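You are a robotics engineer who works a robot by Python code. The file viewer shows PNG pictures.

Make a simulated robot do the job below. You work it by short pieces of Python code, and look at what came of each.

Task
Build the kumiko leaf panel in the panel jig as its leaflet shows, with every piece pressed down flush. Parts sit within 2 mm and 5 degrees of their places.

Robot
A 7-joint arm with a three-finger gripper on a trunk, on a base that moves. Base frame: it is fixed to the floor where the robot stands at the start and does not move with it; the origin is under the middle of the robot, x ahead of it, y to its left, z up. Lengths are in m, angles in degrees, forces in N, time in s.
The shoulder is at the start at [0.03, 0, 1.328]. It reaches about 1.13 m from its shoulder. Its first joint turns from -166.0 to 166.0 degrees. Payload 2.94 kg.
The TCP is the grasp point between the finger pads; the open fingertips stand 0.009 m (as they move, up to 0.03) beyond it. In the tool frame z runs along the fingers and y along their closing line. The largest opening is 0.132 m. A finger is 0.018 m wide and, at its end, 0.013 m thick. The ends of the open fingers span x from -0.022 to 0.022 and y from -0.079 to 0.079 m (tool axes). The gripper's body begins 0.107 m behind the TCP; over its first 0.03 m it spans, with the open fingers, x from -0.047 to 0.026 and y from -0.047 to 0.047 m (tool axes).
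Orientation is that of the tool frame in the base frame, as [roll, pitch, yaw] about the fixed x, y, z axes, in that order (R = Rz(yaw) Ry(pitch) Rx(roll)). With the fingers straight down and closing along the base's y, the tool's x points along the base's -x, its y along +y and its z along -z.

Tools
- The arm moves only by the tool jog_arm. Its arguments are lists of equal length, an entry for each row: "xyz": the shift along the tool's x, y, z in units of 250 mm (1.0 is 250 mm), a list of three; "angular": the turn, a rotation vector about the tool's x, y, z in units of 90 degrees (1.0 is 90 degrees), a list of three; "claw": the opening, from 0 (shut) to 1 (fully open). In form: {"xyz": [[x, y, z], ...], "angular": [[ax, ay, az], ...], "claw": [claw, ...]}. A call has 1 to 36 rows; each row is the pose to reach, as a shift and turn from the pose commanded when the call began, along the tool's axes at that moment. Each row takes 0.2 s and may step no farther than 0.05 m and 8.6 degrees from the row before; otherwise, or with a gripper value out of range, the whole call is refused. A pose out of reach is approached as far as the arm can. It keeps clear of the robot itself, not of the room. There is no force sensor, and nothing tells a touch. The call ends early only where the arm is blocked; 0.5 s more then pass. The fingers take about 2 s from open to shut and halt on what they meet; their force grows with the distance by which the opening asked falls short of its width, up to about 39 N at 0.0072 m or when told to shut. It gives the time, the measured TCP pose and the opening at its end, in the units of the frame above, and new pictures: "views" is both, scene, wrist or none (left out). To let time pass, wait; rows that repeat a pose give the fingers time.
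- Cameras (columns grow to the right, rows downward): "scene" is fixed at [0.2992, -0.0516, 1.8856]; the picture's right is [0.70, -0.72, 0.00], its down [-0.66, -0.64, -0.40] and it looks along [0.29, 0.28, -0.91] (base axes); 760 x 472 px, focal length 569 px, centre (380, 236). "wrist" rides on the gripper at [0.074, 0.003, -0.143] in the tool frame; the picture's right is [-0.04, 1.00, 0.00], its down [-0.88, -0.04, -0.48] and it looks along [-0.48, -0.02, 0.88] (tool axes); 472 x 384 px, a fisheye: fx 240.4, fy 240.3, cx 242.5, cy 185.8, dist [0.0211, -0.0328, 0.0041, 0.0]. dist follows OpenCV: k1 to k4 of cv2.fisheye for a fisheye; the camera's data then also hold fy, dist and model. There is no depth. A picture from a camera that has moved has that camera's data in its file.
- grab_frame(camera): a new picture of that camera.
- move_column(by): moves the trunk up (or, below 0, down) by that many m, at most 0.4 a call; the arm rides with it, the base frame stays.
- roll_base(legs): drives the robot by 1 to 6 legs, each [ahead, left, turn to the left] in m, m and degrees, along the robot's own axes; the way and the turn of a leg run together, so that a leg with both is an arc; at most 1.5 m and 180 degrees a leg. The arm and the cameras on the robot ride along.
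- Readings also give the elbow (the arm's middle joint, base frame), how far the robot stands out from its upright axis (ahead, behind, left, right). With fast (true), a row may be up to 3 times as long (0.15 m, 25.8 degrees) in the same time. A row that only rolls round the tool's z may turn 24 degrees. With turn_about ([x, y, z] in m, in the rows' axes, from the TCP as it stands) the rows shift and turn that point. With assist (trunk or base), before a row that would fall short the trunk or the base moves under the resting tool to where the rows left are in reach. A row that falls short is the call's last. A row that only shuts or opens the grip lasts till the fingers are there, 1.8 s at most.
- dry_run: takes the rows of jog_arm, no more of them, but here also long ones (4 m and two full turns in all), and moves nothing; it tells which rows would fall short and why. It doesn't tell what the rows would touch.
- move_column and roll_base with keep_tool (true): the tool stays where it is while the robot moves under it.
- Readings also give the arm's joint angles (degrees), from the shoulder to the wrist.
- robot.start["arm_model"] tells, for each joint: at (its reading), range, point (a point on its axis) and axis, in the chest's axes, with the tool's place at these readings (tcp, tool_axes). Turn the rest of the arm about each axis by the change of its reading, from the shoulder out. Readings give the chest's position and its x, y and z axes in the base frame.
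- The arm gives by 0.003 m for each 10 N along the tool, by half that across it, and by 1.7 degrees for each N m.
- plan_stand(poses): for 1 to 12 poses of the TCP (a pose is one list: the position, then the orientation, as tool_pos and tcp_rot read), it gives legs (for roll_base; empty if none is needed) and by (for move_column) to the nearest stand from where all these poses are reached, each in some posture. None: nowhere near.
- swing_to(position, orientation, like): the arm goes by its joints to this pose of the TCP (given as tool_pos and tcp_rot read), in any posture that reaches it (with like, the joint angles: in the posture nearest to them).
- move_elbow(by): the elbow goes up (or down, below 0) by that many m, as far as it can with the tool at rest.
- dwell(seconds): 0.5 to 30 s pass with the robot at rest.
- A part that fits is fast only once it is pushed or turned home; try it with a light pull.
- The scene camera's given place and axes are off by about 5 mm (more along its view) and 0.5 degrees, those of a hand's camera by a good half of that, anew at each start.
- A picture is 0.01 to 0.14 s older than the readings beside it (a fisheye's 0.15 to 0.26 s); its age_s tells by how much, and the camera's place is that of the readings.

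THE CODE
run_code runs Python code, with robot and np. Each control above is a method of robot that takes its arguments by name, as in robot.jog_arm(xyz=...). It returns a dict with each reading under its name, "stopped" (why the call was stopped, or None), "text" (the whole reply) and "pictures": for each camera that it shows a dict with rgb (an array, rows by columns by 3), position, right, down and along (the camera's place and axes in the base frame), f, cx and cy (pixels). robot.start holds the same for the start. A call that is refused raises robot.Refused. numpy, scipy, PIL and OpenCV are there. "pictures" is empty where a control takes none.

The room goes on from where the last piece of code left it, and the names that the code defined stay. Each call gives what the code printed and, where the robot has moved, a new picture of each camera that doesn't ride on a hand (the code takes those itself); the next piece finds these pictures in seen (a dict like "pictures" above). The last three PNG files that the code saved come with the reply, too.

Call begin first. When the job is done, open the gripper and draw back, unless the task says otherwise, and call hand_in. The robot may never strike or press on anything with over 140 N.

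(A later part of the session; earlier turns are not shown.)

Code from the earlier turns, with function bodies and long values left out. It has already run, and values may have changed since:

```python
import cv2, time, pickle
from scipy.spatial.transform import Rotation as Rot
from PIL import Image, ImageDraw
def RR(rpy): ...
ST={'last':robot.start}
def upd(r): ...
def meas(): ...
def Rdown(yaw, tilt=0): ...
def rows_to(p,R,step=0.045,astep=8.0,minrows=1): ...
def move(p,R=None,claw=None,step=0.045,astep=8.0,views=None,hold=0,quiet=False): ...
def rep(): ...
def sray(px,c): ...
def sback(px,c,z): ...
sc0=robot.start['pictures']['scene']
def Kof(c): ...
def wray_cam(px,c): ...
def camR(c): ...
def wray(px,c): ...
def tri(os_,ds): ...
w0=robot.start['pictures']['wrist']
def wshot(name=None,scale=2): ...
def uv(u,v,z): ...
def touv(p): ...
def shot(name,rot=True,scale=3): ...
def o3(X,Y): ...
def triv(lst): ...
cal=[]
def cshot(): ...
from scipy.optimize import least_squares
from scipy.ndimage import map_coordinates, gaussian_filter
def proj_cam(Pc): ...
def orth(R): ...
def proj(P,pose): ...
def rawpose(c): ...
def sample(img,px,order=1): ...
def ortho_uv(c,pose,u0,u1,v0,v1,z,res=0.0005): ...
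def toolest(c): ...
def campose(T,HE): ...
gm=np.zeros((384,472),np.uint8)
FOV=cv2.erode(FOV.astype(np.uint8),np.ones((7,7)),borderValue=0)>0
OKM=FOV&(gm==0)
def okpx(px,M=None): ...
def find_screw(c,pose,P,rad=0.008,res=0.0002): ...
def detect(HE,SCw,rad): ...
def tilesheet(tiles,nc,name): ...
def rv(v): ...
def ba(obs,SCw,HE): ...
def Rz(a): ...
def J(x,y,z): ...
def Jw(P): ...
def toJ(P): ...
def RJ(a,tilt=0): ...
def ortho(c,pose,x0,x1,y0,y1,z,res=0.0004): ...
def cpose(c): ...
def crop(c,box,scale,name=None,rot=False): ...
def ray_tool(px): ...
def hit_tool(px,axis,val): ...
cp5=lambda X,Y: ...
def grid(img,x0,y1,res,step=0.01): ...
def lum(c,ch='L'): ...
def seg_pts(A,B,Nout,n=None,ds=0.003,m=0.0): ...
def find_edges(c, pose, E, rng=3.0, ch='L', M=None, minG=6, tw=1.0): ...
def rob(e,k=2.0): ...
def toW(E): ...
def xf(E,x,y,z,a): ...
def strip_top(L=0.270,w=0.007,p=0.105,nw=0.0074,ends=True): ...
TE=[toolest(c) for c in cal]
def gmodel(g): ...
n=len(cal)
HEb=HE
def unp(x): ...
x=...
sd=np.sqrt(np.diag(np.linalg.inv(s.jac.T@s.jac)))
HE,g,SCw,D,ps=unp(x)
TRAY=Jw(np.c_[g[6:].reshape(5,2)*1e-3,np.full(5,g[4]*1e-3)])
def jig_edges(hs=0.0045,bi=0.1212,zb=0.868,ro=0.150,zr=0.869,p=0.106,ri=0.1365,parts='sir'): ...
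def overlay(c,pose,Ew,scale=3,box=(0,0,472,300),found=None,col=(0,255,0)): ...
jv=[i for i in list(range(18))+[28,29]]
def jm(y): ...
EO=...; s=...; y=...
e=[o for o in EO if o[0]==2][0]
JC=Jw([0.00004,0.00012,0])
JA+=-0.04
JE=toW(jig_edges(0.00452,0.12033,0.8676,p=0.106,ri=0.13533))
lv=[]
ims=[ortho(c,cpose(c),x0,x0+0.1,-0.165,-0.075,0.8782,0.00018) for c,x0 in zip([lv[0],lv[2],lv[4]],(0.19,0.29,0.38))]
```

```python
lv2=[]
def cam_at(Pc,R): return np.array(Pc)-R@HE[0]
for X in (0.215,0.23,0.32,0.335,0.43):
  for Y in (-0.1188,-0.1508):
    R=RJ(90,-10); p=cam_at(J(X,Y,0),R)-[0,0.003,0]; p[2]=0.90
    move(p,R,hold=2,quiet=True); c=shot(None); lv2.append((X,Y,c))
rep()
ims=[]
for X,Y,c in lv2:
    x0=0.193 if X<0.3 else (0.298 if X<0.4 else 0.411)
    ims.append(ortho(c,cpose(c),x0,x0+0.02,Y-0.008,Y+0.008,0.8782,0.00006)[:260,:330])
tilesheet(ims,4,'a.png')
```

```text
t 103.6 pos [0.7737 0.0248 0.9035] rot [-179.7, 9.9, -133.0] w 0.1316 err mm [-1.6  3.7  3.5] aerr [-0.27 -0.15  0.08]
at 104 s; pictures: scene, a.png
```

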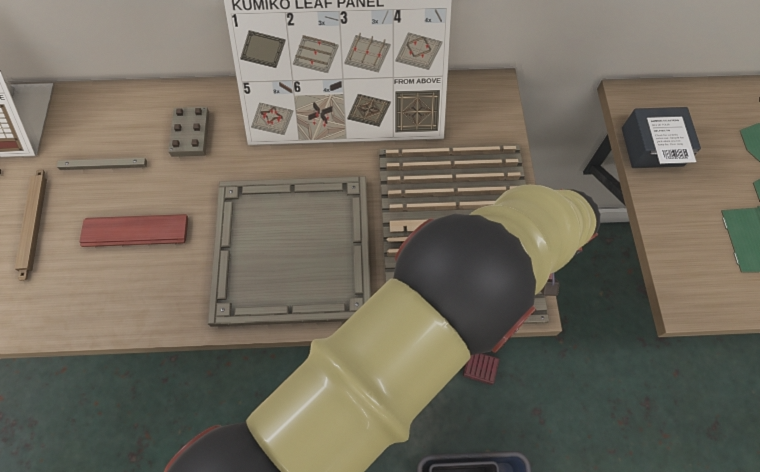

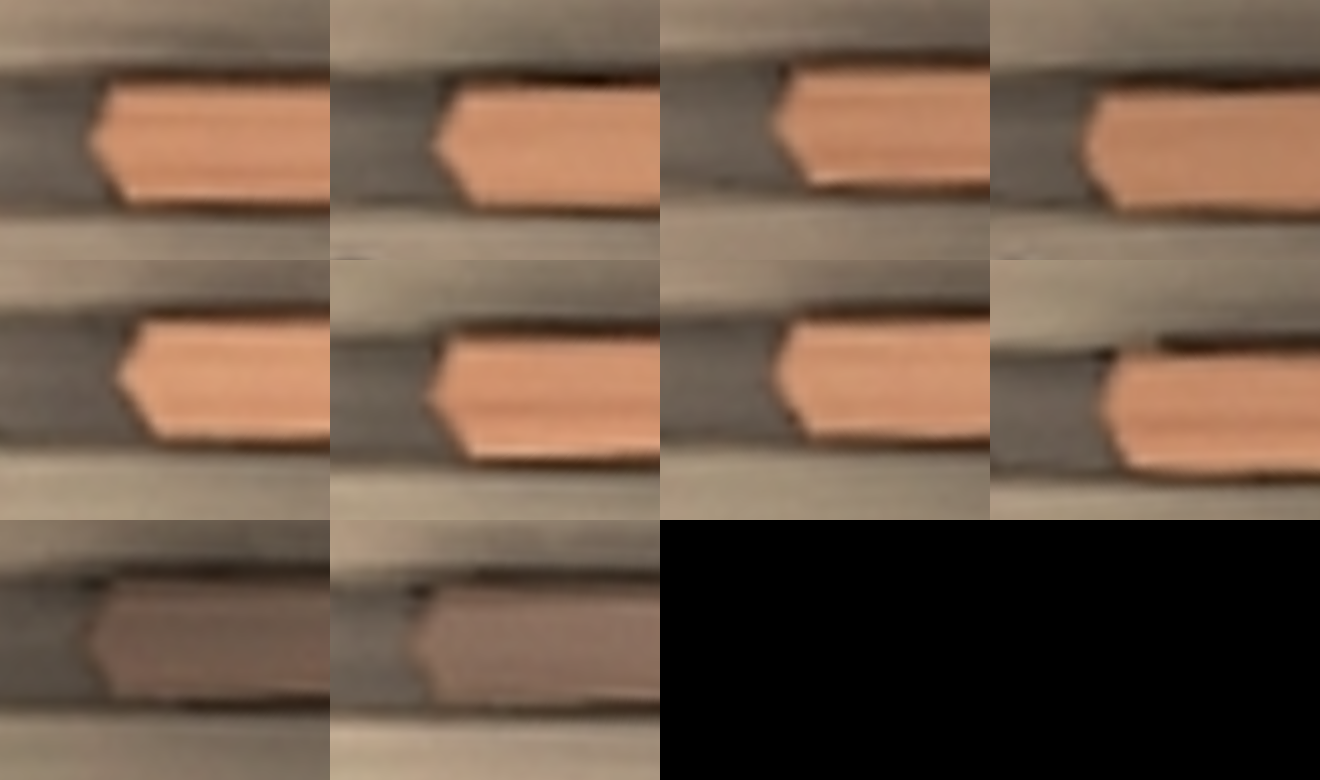

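```python
W=0.007; HH=0.024
DIM={'diag':0.140,'leafA':0.072,'leafB':0.072,'key':0.039,'strip':0.272,'stripD':0.272}
def outline(t,L=None,w=W):
    L=L or DIM[t]; h=w/2
    sb=lambda a:h/np.tan(np.radians(a))
    if t.startswith('strip'): return np.array([(L/2,-h),(L/2,h),(-L/2,h),(-L/2,-h)])
    a1,a2,a3={'diag':(45,45,45),'leafA':(22.5,67.5,56.25),'leafB':(22.5,56.25,67.5),'key':(45,56.25,56.25)}[t]
    return np.array([(L/2,0),(L/2-sb(a1),h),(-L/2+sb(a2),h),(-L/2,0),(-L/2+sb(a3),-h),(L/2-sb(a1),-h)])
def top_edges(t,L=None,w=W+0.0001):
    if t=='strip': return strip_top(0.2723,w,0.1061,0.0079)
    o=outline(t,L,w); out=[]; o0=outline(t)
    for i in range(len(o)):
        A=o[i];B=o[(i+1)%len(o)];d=B-A;l=np.linalg.norm(d); l0=np.linalg.norm(o0[(i+1)%len(o)]-o0[i])
        n=int(np.clip(l0/0.004,2,40)) if l0>0.008 else 3
        if 0.008<l0<0.012: n=4
        out.append(seg_pts((*A,0),(*B,0),(d[1]/l,-d[0]/l,0),n=n,m=0.001 if l0<0.012 else 0.002))
    return np.concatenate(out)
PC={}
for k in range(5): PC['s%d'%(k+1)]=dict(t='strip',q=np.r_[toJ(TRAY[4-k]),-0.085])
PC['d1']=dict(t='diag',q=np.array([0.2545,-0.0227,0.8782,0]));PC['d2']=dict(t='diag',q=np.array([0.4045,-0.0227,0.8782,0]))
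PC['d3']=dict(t='diag',q=np.array([0.4045,0.0093,0.8782,0]))
for j,Y in enumerate((-0.1507,-0.1187,-0.0867)):
    PC['l%d'%(1+j)]=dict(t='leafA',q=np.array([0.2345,Y,0.8782,0])); PC['l%d'%(4+j)]=dict(t='leafA',q=np.array([0.3395,Y,0.8782,0]))
    PC['k%d'%(1+j)]=dict(t='key',q=np.array([0.4345,Y,0.8782,0]))
PC['k4']=dict(t='key',q=np.array([0.452,-0.0547,0.8782,0]))
PC['l7']=dict(t='leafA',q=np.array([0.378,-0.066,0.884,0]))
def occluded(Pw,cam,skip=None,margin=0.0003):
    Pj=toJ(Pw); C=toJ(cam); occ=np.zeros(len(Pw),bool)
    for nm,pc in PC.items():
        if nm==skip or pc.get('held'): continue
        q=pc['q']; R=Rz(q[3]); o=(Pj-[q[0],q[1],q[2]])@R; e=(C-[q[0],q[1],q[2]])@R; d=e-o
        L=DIM[pc['t']]/2; lo=np.array([-L-margin,-W/2-margin,-HH]); hi=np.array([L+margin,W/2+margin,0.0008])
        with np.errstate(divide='ignore',invalid='ignore'):
            t1=(lo-o)/d; t2=(hi-o)/d
        tn=np.minimum(t1,t2).max(1); tf=np.maximum(t1,t2).min(1)
        occ|=(tf>np.maximum(tn,0))
    return occ
gm2=np.zeros((384,472),np.uint8)
cv2.fillPoly(gm2,[np.array([(204,145),(190,160),(182,182),(170,208),(168,226),(132,285),(70,292),(0,384),(472,384),(410,290),(385,268),(352,252),(312,198),(312,180),(299,156),(290,137),(273,126),(234,126),(232,144)],np.int32)],1)
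OKC=FOV&(gm2==0)
def cmask(c): return OKM if c.get('w',0.13)>0.12 else (OKC if c['w']<0.02 else OKX)
OKX=FOV&(gm2==0)&(gm==0); OKX[120:,:]&=~cv2.fillPoly(np.zeros((384,472),np.uint8),[np.array([(128,140),(250,120),(360,120),(440,195),(405,300),(78,300),(55,240)],np.int32)],1)[120:].astype(bool)
def shot(name=None,rot=True,scale=3):
    c=wshot(); c['tool']=meas(); c['w']=ST['last']['gripper_width']; c['cmd']=(ST['cp'].copy(),ST['cR'].copy())
    if name: crop(c,(0,0,472,300),scale,name,rot)
    return c
def piece_edges(nm,q=None,L=None):
    pc=PC[nm]; q=pc['q'] if q is None else q
    return toW(xf(top_edges(pc['t'],L),*q))
def get_obs(c,pose,E,skip=None,rng=2.0,minG=8,steep=0.55,M=None,pol=1,ch='L'):
    if pol<0: E=E.copy(); E[:,6:9]*=-1
    q,nn,ok,gm_=find_edges(c,pose,E,rng,M=cmask(c) if M is None else M,minG=minG,ch=ch)
    d=E[:,:3]-pose[0]; ok&=(np.abs(d[:,2])/np.linalg.norm(d,axis=1)>steep); ok&=~occluded(E[:,:3],pose[0],skip)
    return np.where(ok)[0],q[ok],nn[ok]
def dpose(T,D): return (T[0]+D[:3]*1e-3,rv(D[3:]*1e-3)@T[1])
def multi_fit(cs,free,fixed=(),jig=False,freeL=(),rngs=(3.5,2,1.5),zfree=True,verbose=True):
    # fits parts 'free' (x,y,z,angle) and a small pose error per view
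    TEs=[toolest(c) for c in cs]; nf=len(free); nl=len(freeL)
    q0=np.array([PC[n]['q'] for n in free]).reshape(-1,4); x=np.zeros(4*nf+nl+6*len(cs)); sc=np.array([1e-3,1e-3,1e-3,1])
    def un(x):
        Q=q0+x[:4*nf].reshape(-1,4)*sc; Ls={t:DIM[t]+x[4*nf+i]*1e-3 for i,t in enumerate(freeL)}; D=x[4*nf+nl:].reshape(-1,6)
        return Q,Ls,D
    cache={}
    def edges(k,Q,Ls):
        t=PC[free[k]]['t']; key=(t,Ls.get(t))
        if key not in cache: cache[key]=top_edges(t,Ls.get(t))
        return toW(xf(cache[key],*Q[k]))
    for rng in rngs:
        Q,Ls,D=un(x); O=[];OF=[]
        for i,c in enumerate(cs):
            pose=campose(dpose(TEs[i],D[i]),HE)
            for k,nm in enumerate(free):
                ch='RG' if False else 'L'
                o=get_obs(c,pose,edges(k,Q,Ls),nm,rng,minG=4 if PC[nm]['t']=='key' else 8,pol=PC[nm].get('pol',1),ch=PC[nm].get('ch','L'))
                if len(o[0])>5: O.append((i,k)+o)
            for nm in fixed:
                E=piece_edges(nm); o=get_obs(c,pose,E,nm,min(rng,2.5))
                if len(o[0]): OF.append((i,E[o[0],:3],o[1],o[2],0.25))
            if jig:
                o=get_obs(c,pose,JE,None,min(rng,2),minG=12)
                if len(o[0]): OF.append((i,JE[o[0],:3],o[1],o[2],0.4))
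        def f(x):
            Q,Ls,D=un(x); ps=[campose(dpose(TEs[i],D[i]),HE) for i in range(len(cs))]; Es=[edges(k,Q,Ls) for k in range(nf)]
            r=[rob(((proj(Es[k][id_,:3],ps[i])-q)*nn).sum(1)/0.25)/1.5 for i,k,id_,q,nn in O]
            r+=[rob(((proj(P,ps[i])-q)*nn).sum(1)/sg)/1.5 for i,P,q,nn,sg in OF]
            pr=x[:4*nf].reshape(-1,4)/[5,5,5 if zfree else 0.05,5]
            return np.concatenate(r+[(D[:,:3]/0.46).ravel(),(D[:,3:]/1.1).ravel(),pr.ravel(),x[4*nf:4*nf+nl]/3])
        s=least_squares(f,x,max_nfev=8); x=s.x
    Q,Ls,D=un(x); sd=np.sqrt(np.diag(np.linalg.inv(s.jac.T@s.jac)))
    for i,c in enumerate(cs): c['T']=dpose(TEs[i],D[i]); c['pose']=campose(c['T'],HE)
    for k,nm in enumerate(free):
        PC[nm]['q']=Q[k]
        if verbose: print(nm,np.round(Q[k]/sc,2),'sd',np.round(sd[4*k:4*k+4],2),'n',sum(len(o[2]) for o in O if o[1]==k))
    if verbose and nl: print(Ls)
    return Ls
vs=[c for _,_,c in lv2][::2]+[lv[0],lv[2],lv[4],lv[7],cal[24],cal[25],cal[19],cal[20]]
t0=time.time()
for k in ('l1','l2','l3','l4','l5','l6','l7'): PC[k]['ch']='R'
Ls=multi_fit(vs,['d1','d2','d3','l1','l2','l3','l4','l5','l6','l7'],fixed=['s3','s4','s5'],jig=True,freeL=('diag','leafA'))
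print(time.time()-t0)
overlay(vs[6],vs[6]['pose'],np.concatenate([piece_edges(n) for n in PC]),4,(40,0,440,260)).save('a.png')
```

```text
d1 [255.11 -22.23 877.36  -0.06] sd [0.07 0.05 0.09 0.03] n 716
d2 [404.96 -22.52 877.61  -0.02] sd [0.08 0.06 0.09 0.03] n 803
d3 [405.17   9.44 877.45  -0.01] sd [0.09 0.06 0.08 0.03] n 585
l1 [ 234.34 -150.57  876.74   -0.04] sd [0.15 0.07 0.19 0.11] n 182
l2 [ 234.41 -118.56  876.91   -0.03] sd [0.08 0.05 0.14 0.05] n 435
l3 [234.64 -86.17 877.03  -0.14] sd [0.08 0.05 0.12 0.05] n 488
l4 [ 339.69 -150.68  877.35   -0.01] sd [0.09 0.07 0.15 0.07] n 266
l5 [ 339.75 -118.64  877.15   -0.06] sd [0.07 0.06 0.13 0.05] n 480
l6 [339.86 -86.43 877.37   0.03] sd [0.07 0.05 0.11 0.05] n 493
l7 [376.57 -66.85 884.6   -0.53] sd [0.07 0.06 0.1  0.05] n 555
{'diag': np.float64(0.1396616508946431), 'leafA': np.float64(0.07102341325255009)}
33.88183069229126
at 104 s; pictures: a.png
```

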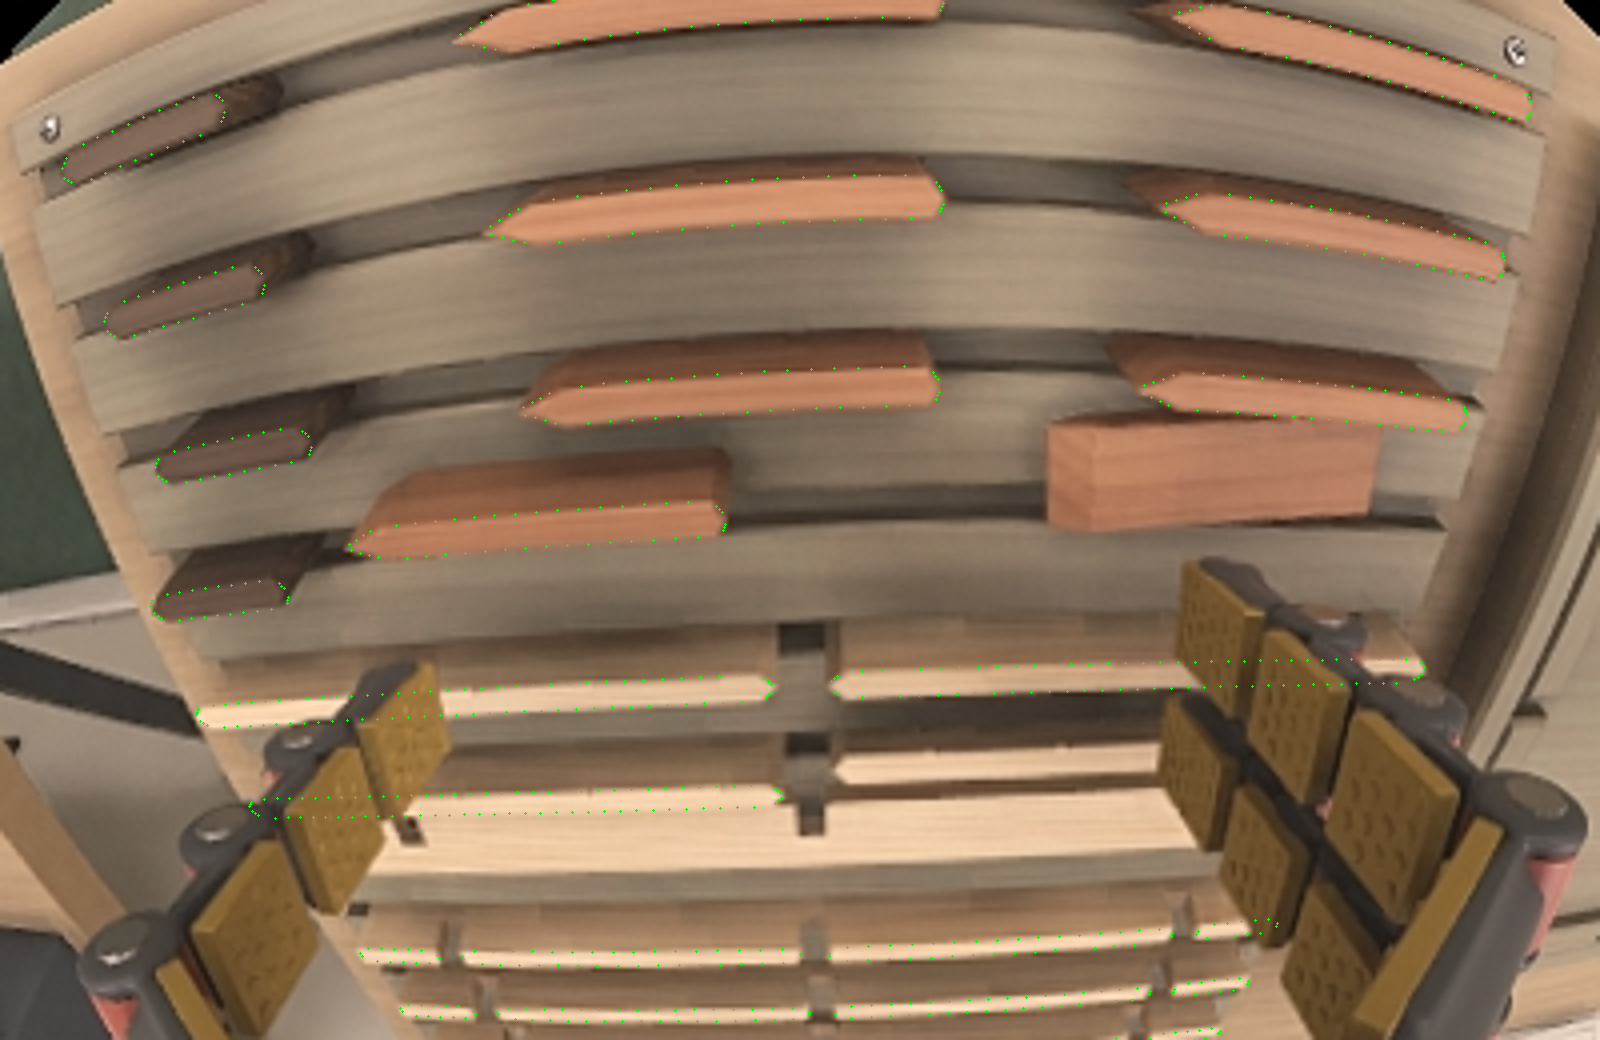

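```python
DIM.update(diag=0.13966,leafA=0.07102,leafB=0.07102,key=0.0385)
HELD={'nm':None}
def held_mask(c):
    M=cmask(c)
    if HELD['nm'] is None: return M
    t=PC[HELD['nm']]['t']; L=DIM[t]/2+0.001; p_,R_=HELD['T']
    m=np.zeros((384,472),np.uint8); xs=np.linspace(-L,L,24)
    for a,b in zip(xs[:-1],xs[1:]):
        P=np.array([[x_,y_,z_] for x_ in (a,b) for y_ in (-0.0047,0.0047) for z_ in (0,-HH)])@R_.T+p_
        cv2.fillConvexPoly(m,cv2.convexHull(np.round(proj(P,HE)).astype(np.int32)),1)
    return M&(m==0)
def localize(c,refs=None,jig=True,rngs=(3,1.75),verbose=False):
    T0=toolest(c); D=np.zeros(6); M=held_mask(c)
    if refs is None: refs=[n for n in PC if not PC[n].get('held') and PC[n].get('ref',True) and PC[n]['t']!='key']
    Es=[(piece_edges(n),n,0.25,8,PC[n].get('ch','L')) for n in refs]+([(JE,None,0.45,12,'L')] if jig else [])
    for rng in rngs:
        pose=campose(dpose(T0,D),HE); P=[];Q=[];N=[];S=[]
        for E,nm,sg,mg,ch in Es:
            if np.linalg.norm(E[:,:2].mean(0)-T0[0][:2])>0.35: continue
            o=get_obs(c,pose,E,nm,rng,minG=mg,M=M,ch=ch); P.append(E[o[0],:3]);Q.append(o[1]);N.append(o[2]);S.append(np.full(len(o[0]),sg))
        if not P: break
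        P,Q,N,S=map(np.concatenate,(P,Q,N,S))
        def f(D): return np.r_[rob(((proj(P,campose(dpose(T0,D),HE))-Q)*N).sum(1)/S)/2.0,D[:3]/0.46,D[3:]/1.1]
        s=least_squares(f,D,max_nfev=10); D=s.x
    c['T']=dpose(T0,D); c['pose']=campose(c['T'],HE); c['found']=Q if len(P) else None
    if verbose: print('loc D',np.round(D,2),'n',len(P))
    return c['T']
OFF={'p':np.array([-0.0003,0.0029,0.002]),'r':np.radians([-0.07,-0.11,0])}
def cmd_for(p,R): return p-OFF['p'], rv(-OFF['r'])@R
def go(p,R=None,**kw):
    if R is None: R=ST['want'][1]
    ST['want']=(np.array(p,float),R); kw.setdefault('quiet',True)
    return move(*cmd_for(np.array(p,float),R),**kw)
def look(upd_off=True,gain=1.0,verbose=True,**kw):
    c=shot(); T=localize(c,**kw); p,R=ST['want']
    e=Rz(JA).T@(T[0]-p)*1000; a=Rz(JA).T@Rot.from_matrix(T[1]@R.T).as_rotvec(degrees=True)
    if upd_off:
        OFF['p']=OFF['p']+gain*(T[0]-ST['cp']-OFF['p']); OFF['r']=OFF['r']+gain*(Rot.from_matrix(T[1]@ST['cR'].T).as_rotvec()-OFF['r'])
    if verbose: print('at',np.round(toJ(T[0])*1000,2),'err',np.round(e,2),'aerr',np.round(a,2),'w',c['w'])
    c['err']=(e,a); ST['c']=c
    return c
def servo(p,R=None,n=4,tol=0.2,atol=0.08,verbose=True,**kw):
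    for i in range(n):
        go(p,R,hold=2,**kw); c=look(verbose=verbose); e,a=c['err']
        if np.abs(e[:2]).max()<tol and abs(e[2])<2*tol and np.abs(a).max()<atol*1.5 and abs(a[2])<atol: break
    return c
def claw(wd,hold=1):
    return move(ST['cp'],ST['cR'],claw=wd/0.132,hold=hold,quiet=True)
TIP=0.0277
go(J(0.40,-0.1,0.97),RJ(90))
go(J(0.33,0.10,0.97),RJ(0)); claw(0.014)
q=PC['s1']['q']
c=servo(J(q[0],q[1],0.8782+TIP+0.006),RJ(q[3]))
overlay(c,c['pose'],np.concatenate([piece_edges(n) for n in PC]),found=c['found']).save('a.png')
```

```text
at [332.03 167.   934.03] err [  2.   -34.41  22.13] aerr [-0.06 -0.04 -0.05] w 0.0135
at [332.63 168.33 932.26] err [  2.6  -33.08  20.36] aerr [-0.13 -0.01 -0.03] w 0.0135
at [331.92 167.92 932.02] err [  1.89 -33.5   20.12] aerr [-0.14  0.03 -0.05] w 0.0135
at [330.97 168.43 931.33] err [  0.94 -32.99  19.43] aerr [-0.14  0.03 -0.06] w 0.0135
at 115 s; pictures: scene, a.png
```

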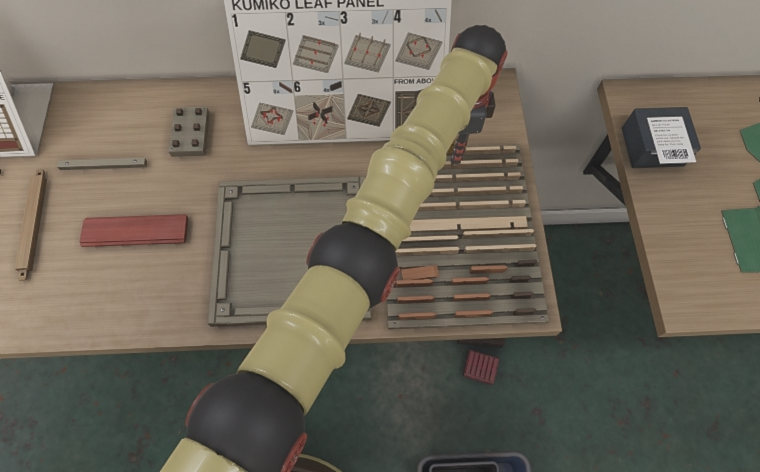

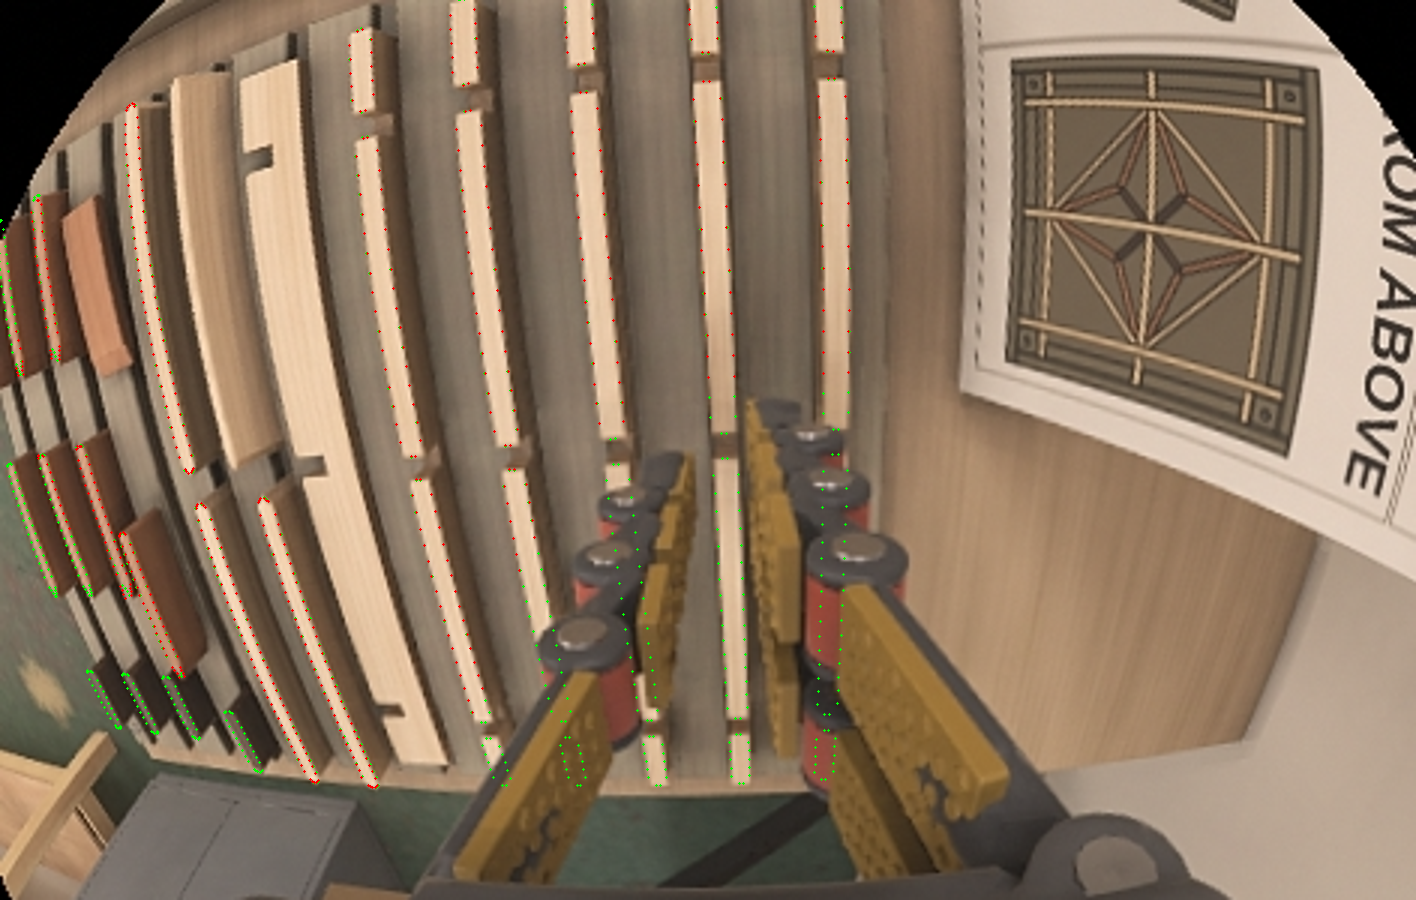

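```python
print(ST['last']['text']); print({k:v for k,v in ST['last'].items() if k not in('text','pictures')})
def rpy(R): return list(map(float,Rot.from_matrix(R).as_euler('xyz',degrees=True)))
def pl(p,R): return list(map(float,p))+rpy(R)
print(robot.plan_stand(poses=[pl(J(0.33,0.2,0.89),RJ(0)),pl(J(0.33,0.2,0.97),RJ(0)),pl(J(0.45,0.0,0.89),RJ(0)),pl(J(0,-0.106,0.89),RJ(0))])['text'])
```

```text
time: 114.6
tool_pos: [0.8529, 0.2581, 0.9319]
tcp_rot: [-179.6, 0.0, 136.8]
gripper_width: 0.0135
joint angles: [-17.5, 99.0, -5.6, 6.7, -0.2, 79.8, 60.7]
elbow: [0.45, 0.1319, 1.2404]
out of reach, approached as far as the arm can: row 1 (row 1: the arm is stretched; short by 0.038 m and 0.0 degrees)
joints allow a turn about the tool's z of: [110.0, -230.0]
trunk travel left (down, up): [-0.393, 0.147]
robot x, y, heading: [0.0008, 0.003, -0.1]
stands out: [0.905, 0.291, 0.336, 0.27]
chest position: [0.009, 0.004, 1.3279]
chest axes: [[1.0, 0.0, -0.0074], [0.0, 1.0, -0.0032], [0.0074, 0.0032, 1.0]]
{'stopped': None, 'time': 114.6, 'tool_pos': [0.8529, 0.2581, 0.9319], 'tcp_rot': [-179.6, 0.0, 136.8], 'gripper_width': 0.0135, 'joint angles': [-17.5, 99.0, -5.6, 6.7, -0.2, 79.8, 60.7], 'elbow': [0.45, 0.1319, 1.2404], 'out of reach, approached as far as the arm can': 'row 1 (row 1: the arm is stretched; short by 0.038 m and 0.0 degrees)', "joints allow a turn about the tool's z of": [110.0, -230.0], 'trunk travel left (down, up)': [-0.393, 0.147], 'robot x, y, heading': [0.0008, 0.003, -0.1], 'stands out': [0.905, 0.291, 0.336, 0.27], 'chest position': [0.009, 0.004, 1.3279], 'chest axes': [[1.0, 0.0, -0.0074], [0.0, 1.0, -0.0032], [0.0074, 0.0032, 1.0]]}
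legs: [[0.225, 0.15, 0.0]]
by: 0.0
at 115 s; pictures: scene
```

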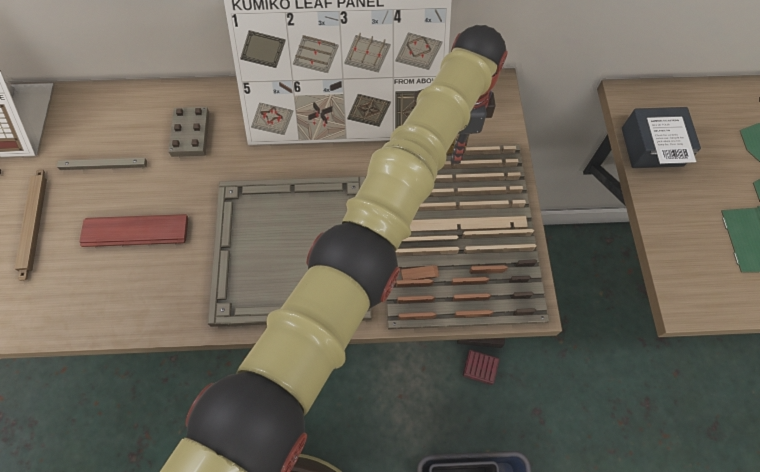

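```python
OFF={'p':np.array([-0.0003,0.0029,0.002]),'r':np.radians([-0.07,-0.11,0])}
def resync():
    mp,mR=meas(); ST['cp'],ST['cR']=cmd_for(mp,mR)
class Halt(Exception): pass
def bad(r): return r['stopped'] or any(('out of reach' in k or 'short' in k) for k in r)
def move(p,R=None,claw=None,step=0.045,astep=8.0,views=None,hold=0,quiet=False):
    if R is None: R=ST['cR']
    if claw is None: claw=ST['claw']
    p=np.array(p,float)
    while True:
        d,rv_,n=rows_to(p,R,step,astep)
        m=min(n,36-hold); fr=[(i+1)/n for i in range(m)]; last=(m==n)
        if last: fr+=[1.0]*hold
        r=upd(robot.jog_arm(xyz=[list(map(float,d*f/0.25)) for f in fr],angular=[list(map(float,rv_*f/90)) for f in fr],claw=[float(claw)]*len(fr)))
        f=fr[-1]
        ST['cp']=ST['cp']+ST['cR']@(d*f); ST['cR']=orth(ST['cR']@Rot.from_rotvec(rv_*f,degrees=True).as_matrix()); ST['claw']=claw
        if bad(r):
            resync(); raise Halt(r['text'])
        if last: break
    if not quiet: rep()
    return r
resync()
go(J(0.30,0.05,0.98),RJ(0)); rep()
for px in [(243,50),(275,73),(232,124),(200,98),(187,10),(228,42),(180,100),(290,40)]:
    d=wray(px,w0)[0]; print(px,[np.round((w0['position']+d*(z-w0['position'][2])/d[2])[:2],3) for z in (0,0.15,0.3)])
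def RH(a,roll=90): return Rz(JA)@Rot.from_euler('x',roll,degrees=True).as_matrix()@Rz(-JA)@RJ(a)
for a in (0,180):
    for X in (-0.22,-0.30):
        print(a,X,robot.plan_stand(poses=[pl(J(X,-0.21,0.854),RH(a)),pl(J(X,-0.24,0.854),RH(a))])['text'].replace('\n',' '))
Image.fromarray(w0['rgb']).resize((944,768)).save('a.png')
```

```text
t 117.1 pos [0.7448 0.1921 0.9813] rot [179.7, -0.1, 136.8] w 0.0135 err mm [-5.   1.4  3.3] aerr [ 0.22 -0.24 -0.07]
(243, 50) [array([ 0.315, -0.24 ]), array([ 0.325, -0.241]), array([ 0.335, -0.242])]
(275, 73) [array([ 0.438, -0.084]), array([ 0.434, -0.104]), array([ 0.429, -0.123])]
(232, 124) [array([ 0.702, -0.316]), array([ 0.666, -0.307]), array([ 0.63 , -0.299])]
(200, 98) [array([ 0.55 , -0.474]), array([ 0.532, -0.446]), array([ 0.514, -0.419])]
(187, 10) [array([ 0.072, -0.508]), array([ 0.111, -0.477]), array([ 0.15 , -0.445])]
(228, 42) [array([ 0.269, -0.312]), array([ 0.284, -0.304]), array([ 0.3  , -0.296])]
(180, 100) [array([ 0.551, -0.582]), array([ 0.533, -0.541]), array([ 0.515, -0.501])]
(290, 40) [array([ 0.263, -0.004]), array([ 0.28 , -0.033]), array([ 0.296, -0.062])]
0 -0.22 legs: [[-0.15, -0.075, 0.0]] by: 0.0
0 -0.3 legs: [[-0.15, 0.0, 0.0]] by: 0.0
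180 -0.22 legs: [[-0.15, -0.075, 0.0]] by: 0.0
180 -0.3 legs: [[-0.15, 0.0, 0.0]] by: 0.0
at 117 s; pictures: scene, a.png
```

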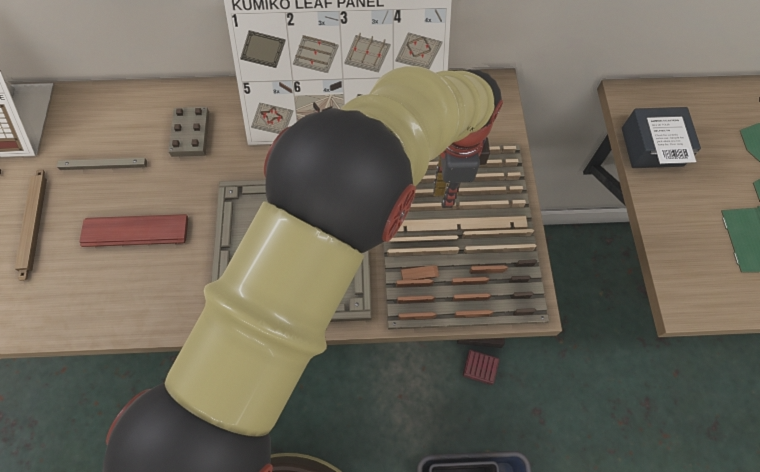

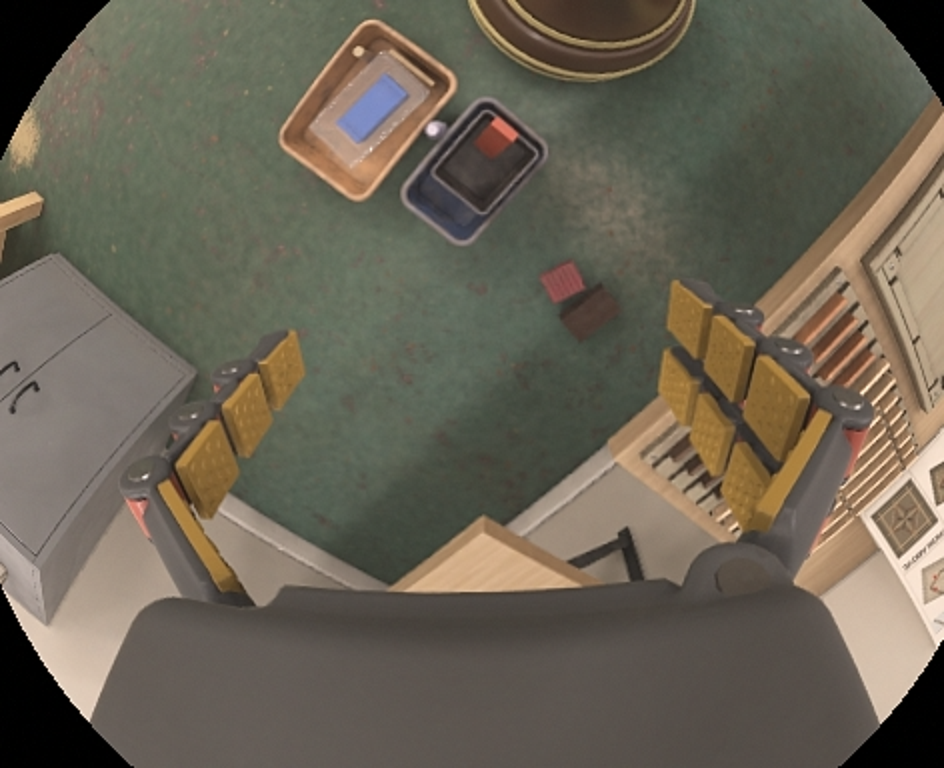

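```python
def dry(poses):
    cp,cR=ST['cp'],ST['cR']
    return robot.dry_run(xyz=[list(map(float,cR.T@(p-cp)/0.25)) for p,R in poses],angular=[list(map(float,Rot.from_matrix(cR.T@R).as_rotvec(degrees=True)/90)) for p,R in poses],claw=[0.2]*len(poses))['text']
for X in (-0.3,-0.4,-0.5):
    print(X,dry([(J(X,-0.15,0.95),RJ(0)),(J(X,-0.24,0.92),RH(0,45)),(J(X,-0.24,0.86),RH(0)),(J(X,-0.21,0.854),RH(0))]))
    print(robot.plan_stand(poses=[pl(J(X,-0.21,0.854),RH(0)),pl(J(X,-0.24,0.854),RH(0))])['text'].replace('\n',' '))
for px in [(0,357),(0,84),(20,278),(40,172),(80,246),(187,243),(0,300)]: print(px,toJ(sback(px,sc0,0.85)))
```

```text
-0.3 would fall short: row 2, 3, 4 (row 2: joint 3, 7 at its end (1 is at the shoulder); short by 0.056 m and 27.0 degrees; no clear posture reaches the last pose from here; it does with the base 0.071 m ahead and 0.071 to the left and the trunk moved by 0.15; with assist the robot looks for a place from which the rows are in reach)
legs: [[-0.15, 0.0, 0.0]] by: 0.0
-0.4 would fall short: row 1, 2, 3, 4 (row 1: the arm would meet the robot's body; short by 0.024 m and 0.0 degrees; no clear posture reaches the last pose from here; it does with the base 0.071 m ahead and 0.071 to the left; with assist the robot looks for a place from which the rows are in reach)
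legs: [[0.075, 0.075, 0.0]] by: 0.0
-0.5 would fall short: row 1, 2, 3, 4 (row 1: the arm would meet the robot's body; short by 0.096 m and 0.0 degrees; no clear posture reaches the last pose from here; it does with the base 0.071 m ahead and 0.071 to the left; with assist the robot looks for a place from which the rows are in reach)
legs: [[0.0, 0.0, -15.0]] by: 0.0
(0, 357) [-0.5415 -0.1882  0.85  ]
(0, 84) [-0.6796  0.4344  0.85  ]
(20, 278) [-0.5371 -0.0361  0.85  ]
(40, 172) [-0.5447  0.1995  0.85  ]
(80, 246) [-0.4329  0.0261  0.85  ]
(187, 243) [-0.2224  0.023   0.85  ]
(0, 300) [-0.5657 -0.079   0.85  ]
at 117 s; pictures: scene
```

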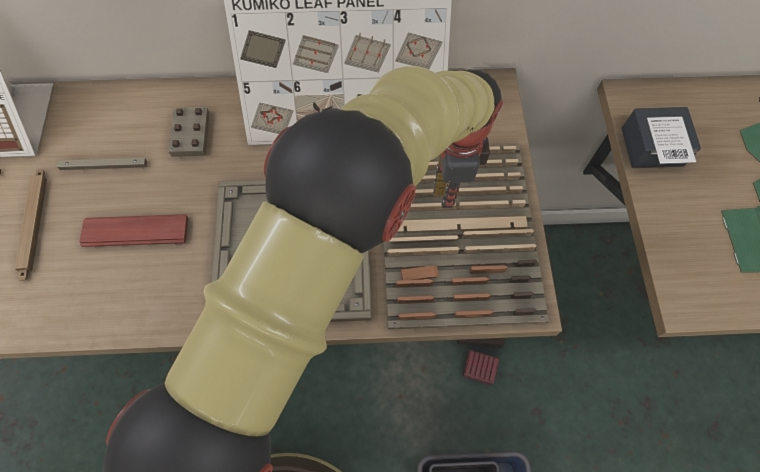

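```python
go(J(0.20,-0.05,1.0),RJ(0))
r=upd(robot.roll_base(legs=[[0.10,0.055,0]])); print(r['text']); resync()
go(J(0.33,0.12,0.97),RJ(0),hold=2); c=look()
q=PC['s1']['q']
c=servo(J(q[0],q[1],0.8782+TIP+0.006),RJ(q[3]),n=6)
print(ST['last']['text'])
overlay(c,c['pose'],np.concatenate([piece_edges(n) for n in PC]),found=c['found']).save('a.png')
```

```text
time: 121.1
tool_pos: [0.7035, 0.242, 1.0009]
tcp_rot: [179.7, 0.0, 136.9]
gripper_width: 0.0135
joint angles: [-17.9, 40.0, 11.6, 97.3, 0.5, 30.4, 60.7]
elbow: [0.4565, 0.1574, 1.6054]
trunk travel left (down, up): [-0.393, 0.147]
robot x, y, heading: [0.0998, 0.0553, -0.0]
stands out: [0.665, 0.297, 0.296, 0.27]
chest position: [0.11, 0.0577, 1.3277]
chest axes: [[1.0, 0.0, -0.006], [0.0, 1.0, -0.0029], [0.006, 0.0029, 1.0]]
at [328.75 120.74 967.83] err [-1.25  0.74 -2.17] aerr [ 0.35  0.12 -0.14] w 0.0135
at [331.35 200.63 913.55] err [ 1.31 -0.79  1.65] aerr [-0.09  0.13 -0.08] w 0.0135
at [330.48 202.28 911.43] err [ 0.45  0.86 -0.47] aerr [-0.01  0.14 -0.08] w 0.0135
at [329.44 202.02 911.75] err [-0.59  0.6  -0.15] aerr [-0.04 -0.39 -0.09] w 0.0135
at [331.3  201.18 911.71] err [ 1.27 -0.24 -0.19] aerr [0.17 0.09 0.39] w 0.0135
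at [329.88 201.3  913.02] err [-0.16 -0.12  1.12] aerr [-0.01 -0.12 -0.2 ] w 0.0135
at [329.81 201.7  911.28] err [-0.23  0.29 -0.62] aerr [-0.06 -0.1  -0.2 ] w 0.0135
time: 127.6
tool_pos: [0.8747, 0.2845, 0.912]
tcp_rot: [-179.7, 0.1, 136.5]
gripper_width: 0.0135
joint angles: [-17.1, 70.0, 3.0, 58.9, -0.3, 47.9, 60.7]
elbow: [0.5456, 0.1832, 1.4318]
joints allow a turn about the tool's z of: [110.0, -230.0]
trunk travel left (down, up): [-0.393, 0.147]
robot x, y, heading: [0.0997, 0.0553, -0.0]
stands out: [0.837, 0.297, 0.306, 0.27]
chest position: [0.1098, 0.0592, 1.3279]
chest axes: [[1.0, 0.0, -0.0071], [0.0, 1.0, -0.003], [0.0071, 0.003, 1.0]]
at 128 s; pictures: scene, a.png
```

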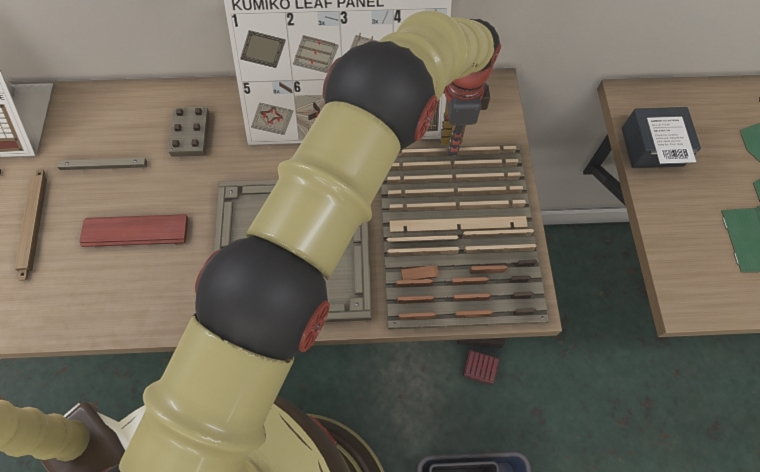

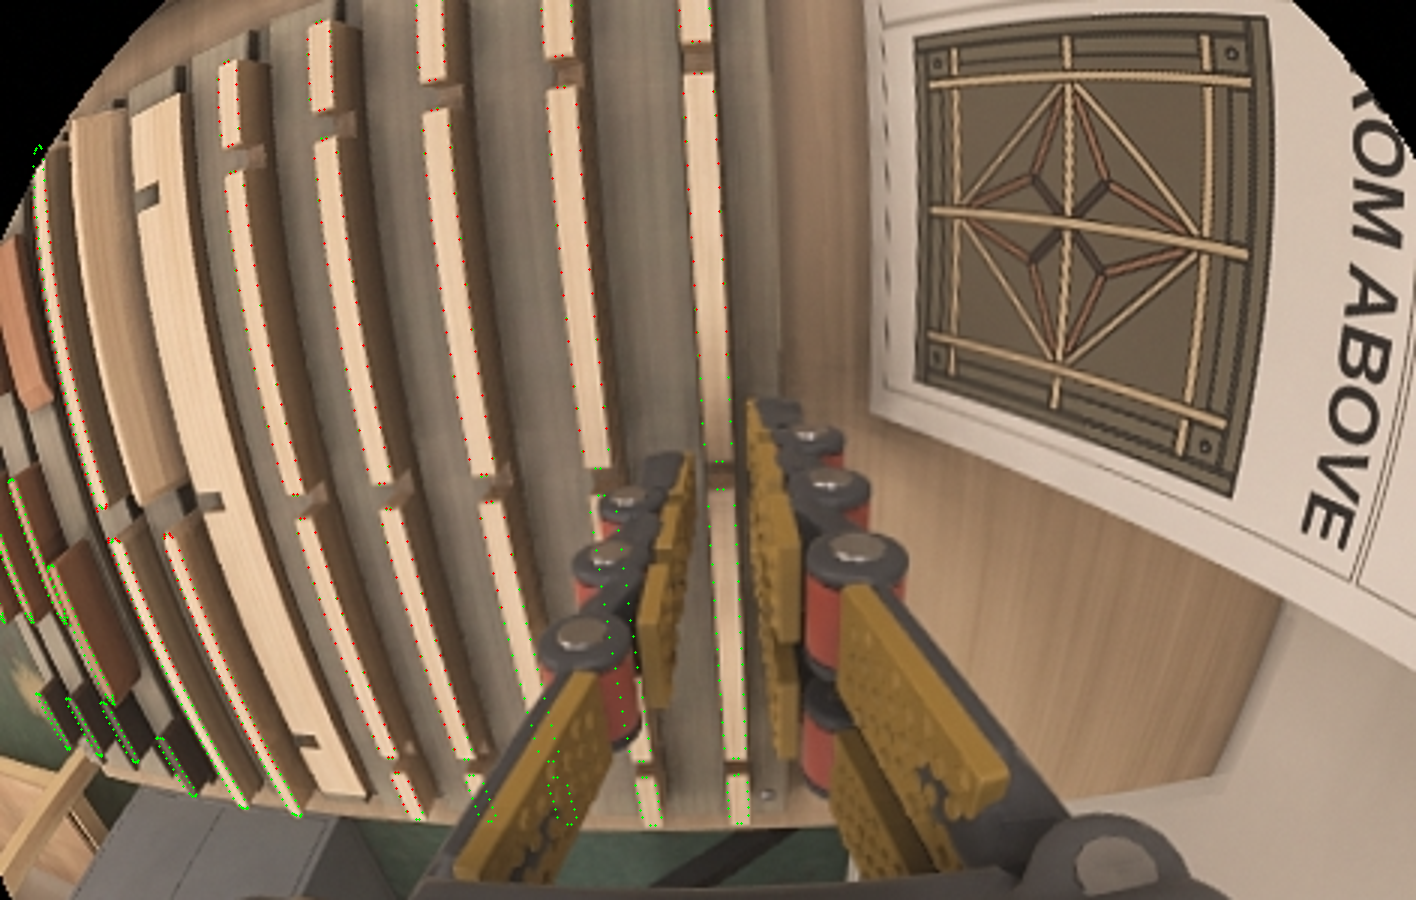

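```python
go(J(0.33,0.137,0.95),RJ(0)); go(J(0.33,0.105,0.915),RJ(0),hold=2)
P0=ST['cp'].copy(); R0=ST['cR'].copy()
def probe(dp=(0,0,0),dr=(0,0,0),**kw):
    p=P0+Rz(JA)@np.array(dp)*1e-3; R=rv(np.radians(Rz(JA)@np.array(dr,float)))@R0
    move(p,R,quiet=True,**kw); c=shot(); T=localize(c)
    return np.r_[Rz(JA).T@(T[0]-P0)*1000,Rz(JA).T@Rot.from_matrix(T[1]@R0.T).as_rotvec(degrees=True)]
b=probe(); print(b)
print('same'); 
for i in range(2): print(np.round(probe()-b,2))
print('y steps')
for y_ in (0.3,0.6,0.9,1.2,1.5,1.2,0.9,0.6,0.3,0): print(y_,np.round(probe((0,y_,0))-b,2))
print('yaw steps')
for a_ in (0.1,0.2,0.3,0.4,0.5,0.4,0.3,0.2,0.1,0): print(a_,np.round(probe(dr=(0,0,a_))-b,2))
print('re-approach')
for y_,a_ in ((0,0),(0,0),(0.3,0),(0.6,0),(0.6,0.1),(0.6,0.2),(0.6,0.3),(0,0)):
    probe((0,y_,10),(0,0,a_)); print(y_,a_,np.round(probe((0,y_,0),(0,0,a_))-b,2))
```

```text
[-1.0941  2.382   1.2751  0.1587 -0.0716 -0.2123]
same
[-0.04 -0.29  0.12  0.   -0.   -0.01]
[-0.05 -0.21  0.09  0.   -0.   -0.01]
y steps
0.3 [-0.03 -0.22  0.1   0.   -0.   -0.  ]
0.6 [ 0.17  0.33  0.13  0.01  0.01 -0.  ]
0.9 [ 0.26  0.95  0.17  0.   -0.    0.  ]
1.2 [-0.64  1.6   0.2  -0.01  0.   -0.01]
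1.5 [-0.48  1.55  0.2   0.    0.01 -0.01]
1.2 [-0.51  1.56  0.19 -0.    0.01 -0.01]
0.9 [-0.51  1.55  0.2  -0.    0.01 -0.01]
0.6 [-0.49  1.54  0.17 -0.    0.02 -0.01]
0.3 [-0.4   0.95 -0.81  0.03  0.04 -0.02]
0 [-0.29  0.44  0.34  0.02  0.02 -0.01]
yaw steps
0.1 [-0.28  0.51  0.11  0.    0.03 -0.01]
0.2 [-0.28  0.49  0.16  0.01  0.03 -0.02]
0.3 [-0.27  0.51  0.15  0.01  0.03 -0.02]
0.4 [-0.36  0.61  0.12 -0.03 -0.02  0.06]
0.5 [-0.17  0.03 -0.94 -0.1   0.03  0.53]
0.4 [-0.19  0.03 -0.71 -0.09  0.02  0.5 ]
0.3 [ 0.07  0.62  0.43 -0.07  0.02  0.49]
0.2 [ 0.03  0.6   0.31 -0.08  0.02  0.49]
0.1 [ 0.02  0.53  0.26 -0.08  0.03  0.49]
0 [0.03 0.36 0.38 0.   0.06 0.42]
re-approach
0 0 [-0.73 -0.14 -0.04  0.27  0.04 -0.01]
0 0 [-0.21  0.47 -0.26  0.26  0.05 -0.  ]
0.3 0 [-1.11  1.29 -0.69  0.25  0.06 -0.  ]
0.6 0 [-0.38  0.48 -1.27  0.31  0.02  0.  ]
0.6 0.1 [-1.    0.36  0.68  0.28  0.04 -0.  ]
0.6 0.2 [-0.76  0.76  2.84  0.27  0.02 -0.  ]
0.6 0.3 [-0.18  1.41  0.34  0.21  0.04  0.5 ]
0 0 [-1.03  0.15  2.81  0.1   0.04 -0.02]
at 149 s; pictures: scene
```

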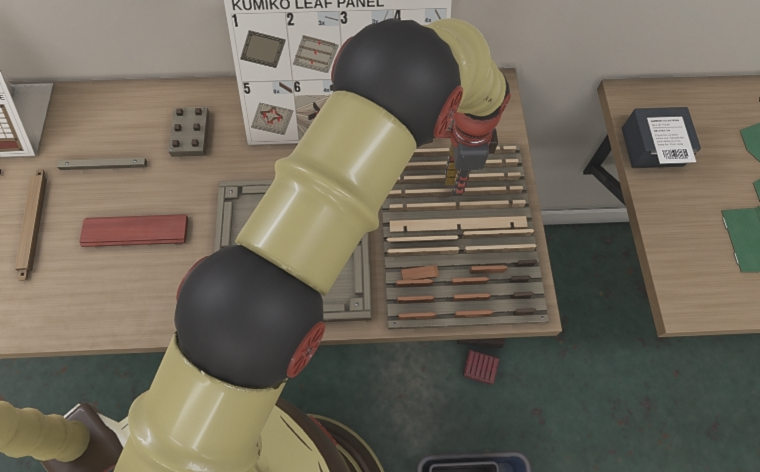

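```python
def now():
    c=shot(); T=localize(c)
    return np.r_[Rz(JA).T@(T[0]-ST['cp'])*1000,Rz(JA).T@Rot.from_matrix(T[1]@ST['cR'].T).as_rotvec(degrees=True)]
def dwell(s): return upd(robot.dwell(seconds=s))
def mv(dp=(0,0,0),dr=(0,0,0),**kw):
    return move(P0+Rz(JA)@np.array(dp)*1e-3,rv(np.radians(Rz(JA)@np.array(dr,float)))@R0,quiet=True,**kw)
for dp,dr in [((0,0,10),(0,0,0)),((0,0,0),(0,0,0)),((0,3,0),(0,0,0)),((0,3,0),(0,0,0.3)),((0,3,0),(0,0,2)),((0,0,0),(0,0,0))]:
    r=mv(dp,dr); print('move',dp,dr,r['time'],np.round(now(),2),r['joint angles'])
    for s_ in (0.5,0.5,1,2):
        r=dwell(s_); print('     ',r['time'],np.round(now(),2))
```

```text
move (0, 0, 10) (0, 0, 0) 149.9 [-1.32  3.7   0.45  0.39 -0.1  -0.24] [-13.0, 56.0, 11.0, 75.9, 0.1, 37.1, 55.8]
      150.4 [-1.33  3.19  1.46  0.32 -0.06 -0.24]
      150.9 [-1.37  3.19  1.55  0.32 -0.06 -0.24]
      151.9 [-1.4   3.17  1.56  0.32 -0.06 -0.24]
      153.9 [-1.37  3.18  1.57  0.32 -0.06 -0.24]
move (0, 0, 0) (0, 0, 0) 154.4 [-2.    2.3   4.03  0.27 -0.02 -0.23] [-13.0, 56.7, 11.2, 75.4, 0.1, 36.5, 55.8]
      154.9 [-1.91  2.68  2.2   0.35 -0.06 -0.23]
      155.4 [-1.85  2.83  1.93  0.34 -0.06 -0.23]
      156.4 [-1.88  2.8   1.94  0.34 -0.06 -0.24]
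      158.4 [-1.88  2.8   1.94  0.34 -0.06 -0.23]
move (0, 3, 0) (0, 0, 0) 159.1 [-1.77  2.14  1.87  0.32 -0.05 -0.23] [-13.1, 57.0, 11.1, 75.0, 0.1, 36.8, 55.9]
      159.6 [-1.71  2.79  1.76  0.33 -0.06 -0.23]
      160.1 [-1.65  2.85  1.8   0.34 -0.06 -0.23]
      161.1 [-1.64  2.84  1.78  0.34 -0.06 -0.23]
      163.1 [-1.64  2.85  1.79  0.34 -0.06 -0.23]
move (0, 3, 0) (0, 0, 0.3) 163.5 [-1.78  2.97  1.77  0.3  -0.12 -0.45] [-13.2, 57.2, 11.0, 74.8, 0.1, 37.0, 55.5]
      164.0 [-1.53  3.47  1.75  0.23 -0.06  0.01]
      164.5 [-1.53  3.44  1.81  0.24 -0.07 -0.01]
      165.5 [-1.54  3.45  1.82  0.23 -0.07 -0.01]
      167.5 [-1.55  3.43  1.78  0.23 -0.06 -0.01]
move (0, 3, 0) (0, 0, 2) 168.0 [-1.89  3.63  1.97  0.2  -0.28 -1.37] [-13.2, 57.1, 11.0, 74.8, 0.0, 37.1, 54.1]
      168.5 [-1.48  3.04  1.93  0.15 -0.1  -0.19]
      169.0 [-1.48  3.02  1.91  0.15 -0.1  -0.19]
      170.0 [-1.5   3.01  1.9   0.15 -0.09 -0.19]
      172.0 [-1.49  3.01  1.91  0.15 -0.1  -0.19]
move (0, 0, 0) (0, 0, 0) 172.8 [-1.17  2.37  1.99  0.4  -0.1  -0.19] [-13.1, 56.8, 11.3, 75.3, 0.1, 36.6, 56.1]
      173.3 [-2.11  3.2   1.56  0.3  -0.09 -0.34]
      173.8 [-2.04  3.22  1.42  0.29 -0.08 -0.34]
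      174.8 [-2.06  3.19  1.44  0.3  -0.08 -0.34]
      176.8 [-2.03  3.21  1.47  0.3  -0.08 -0.34]
at 177 s; pictures: scene
```

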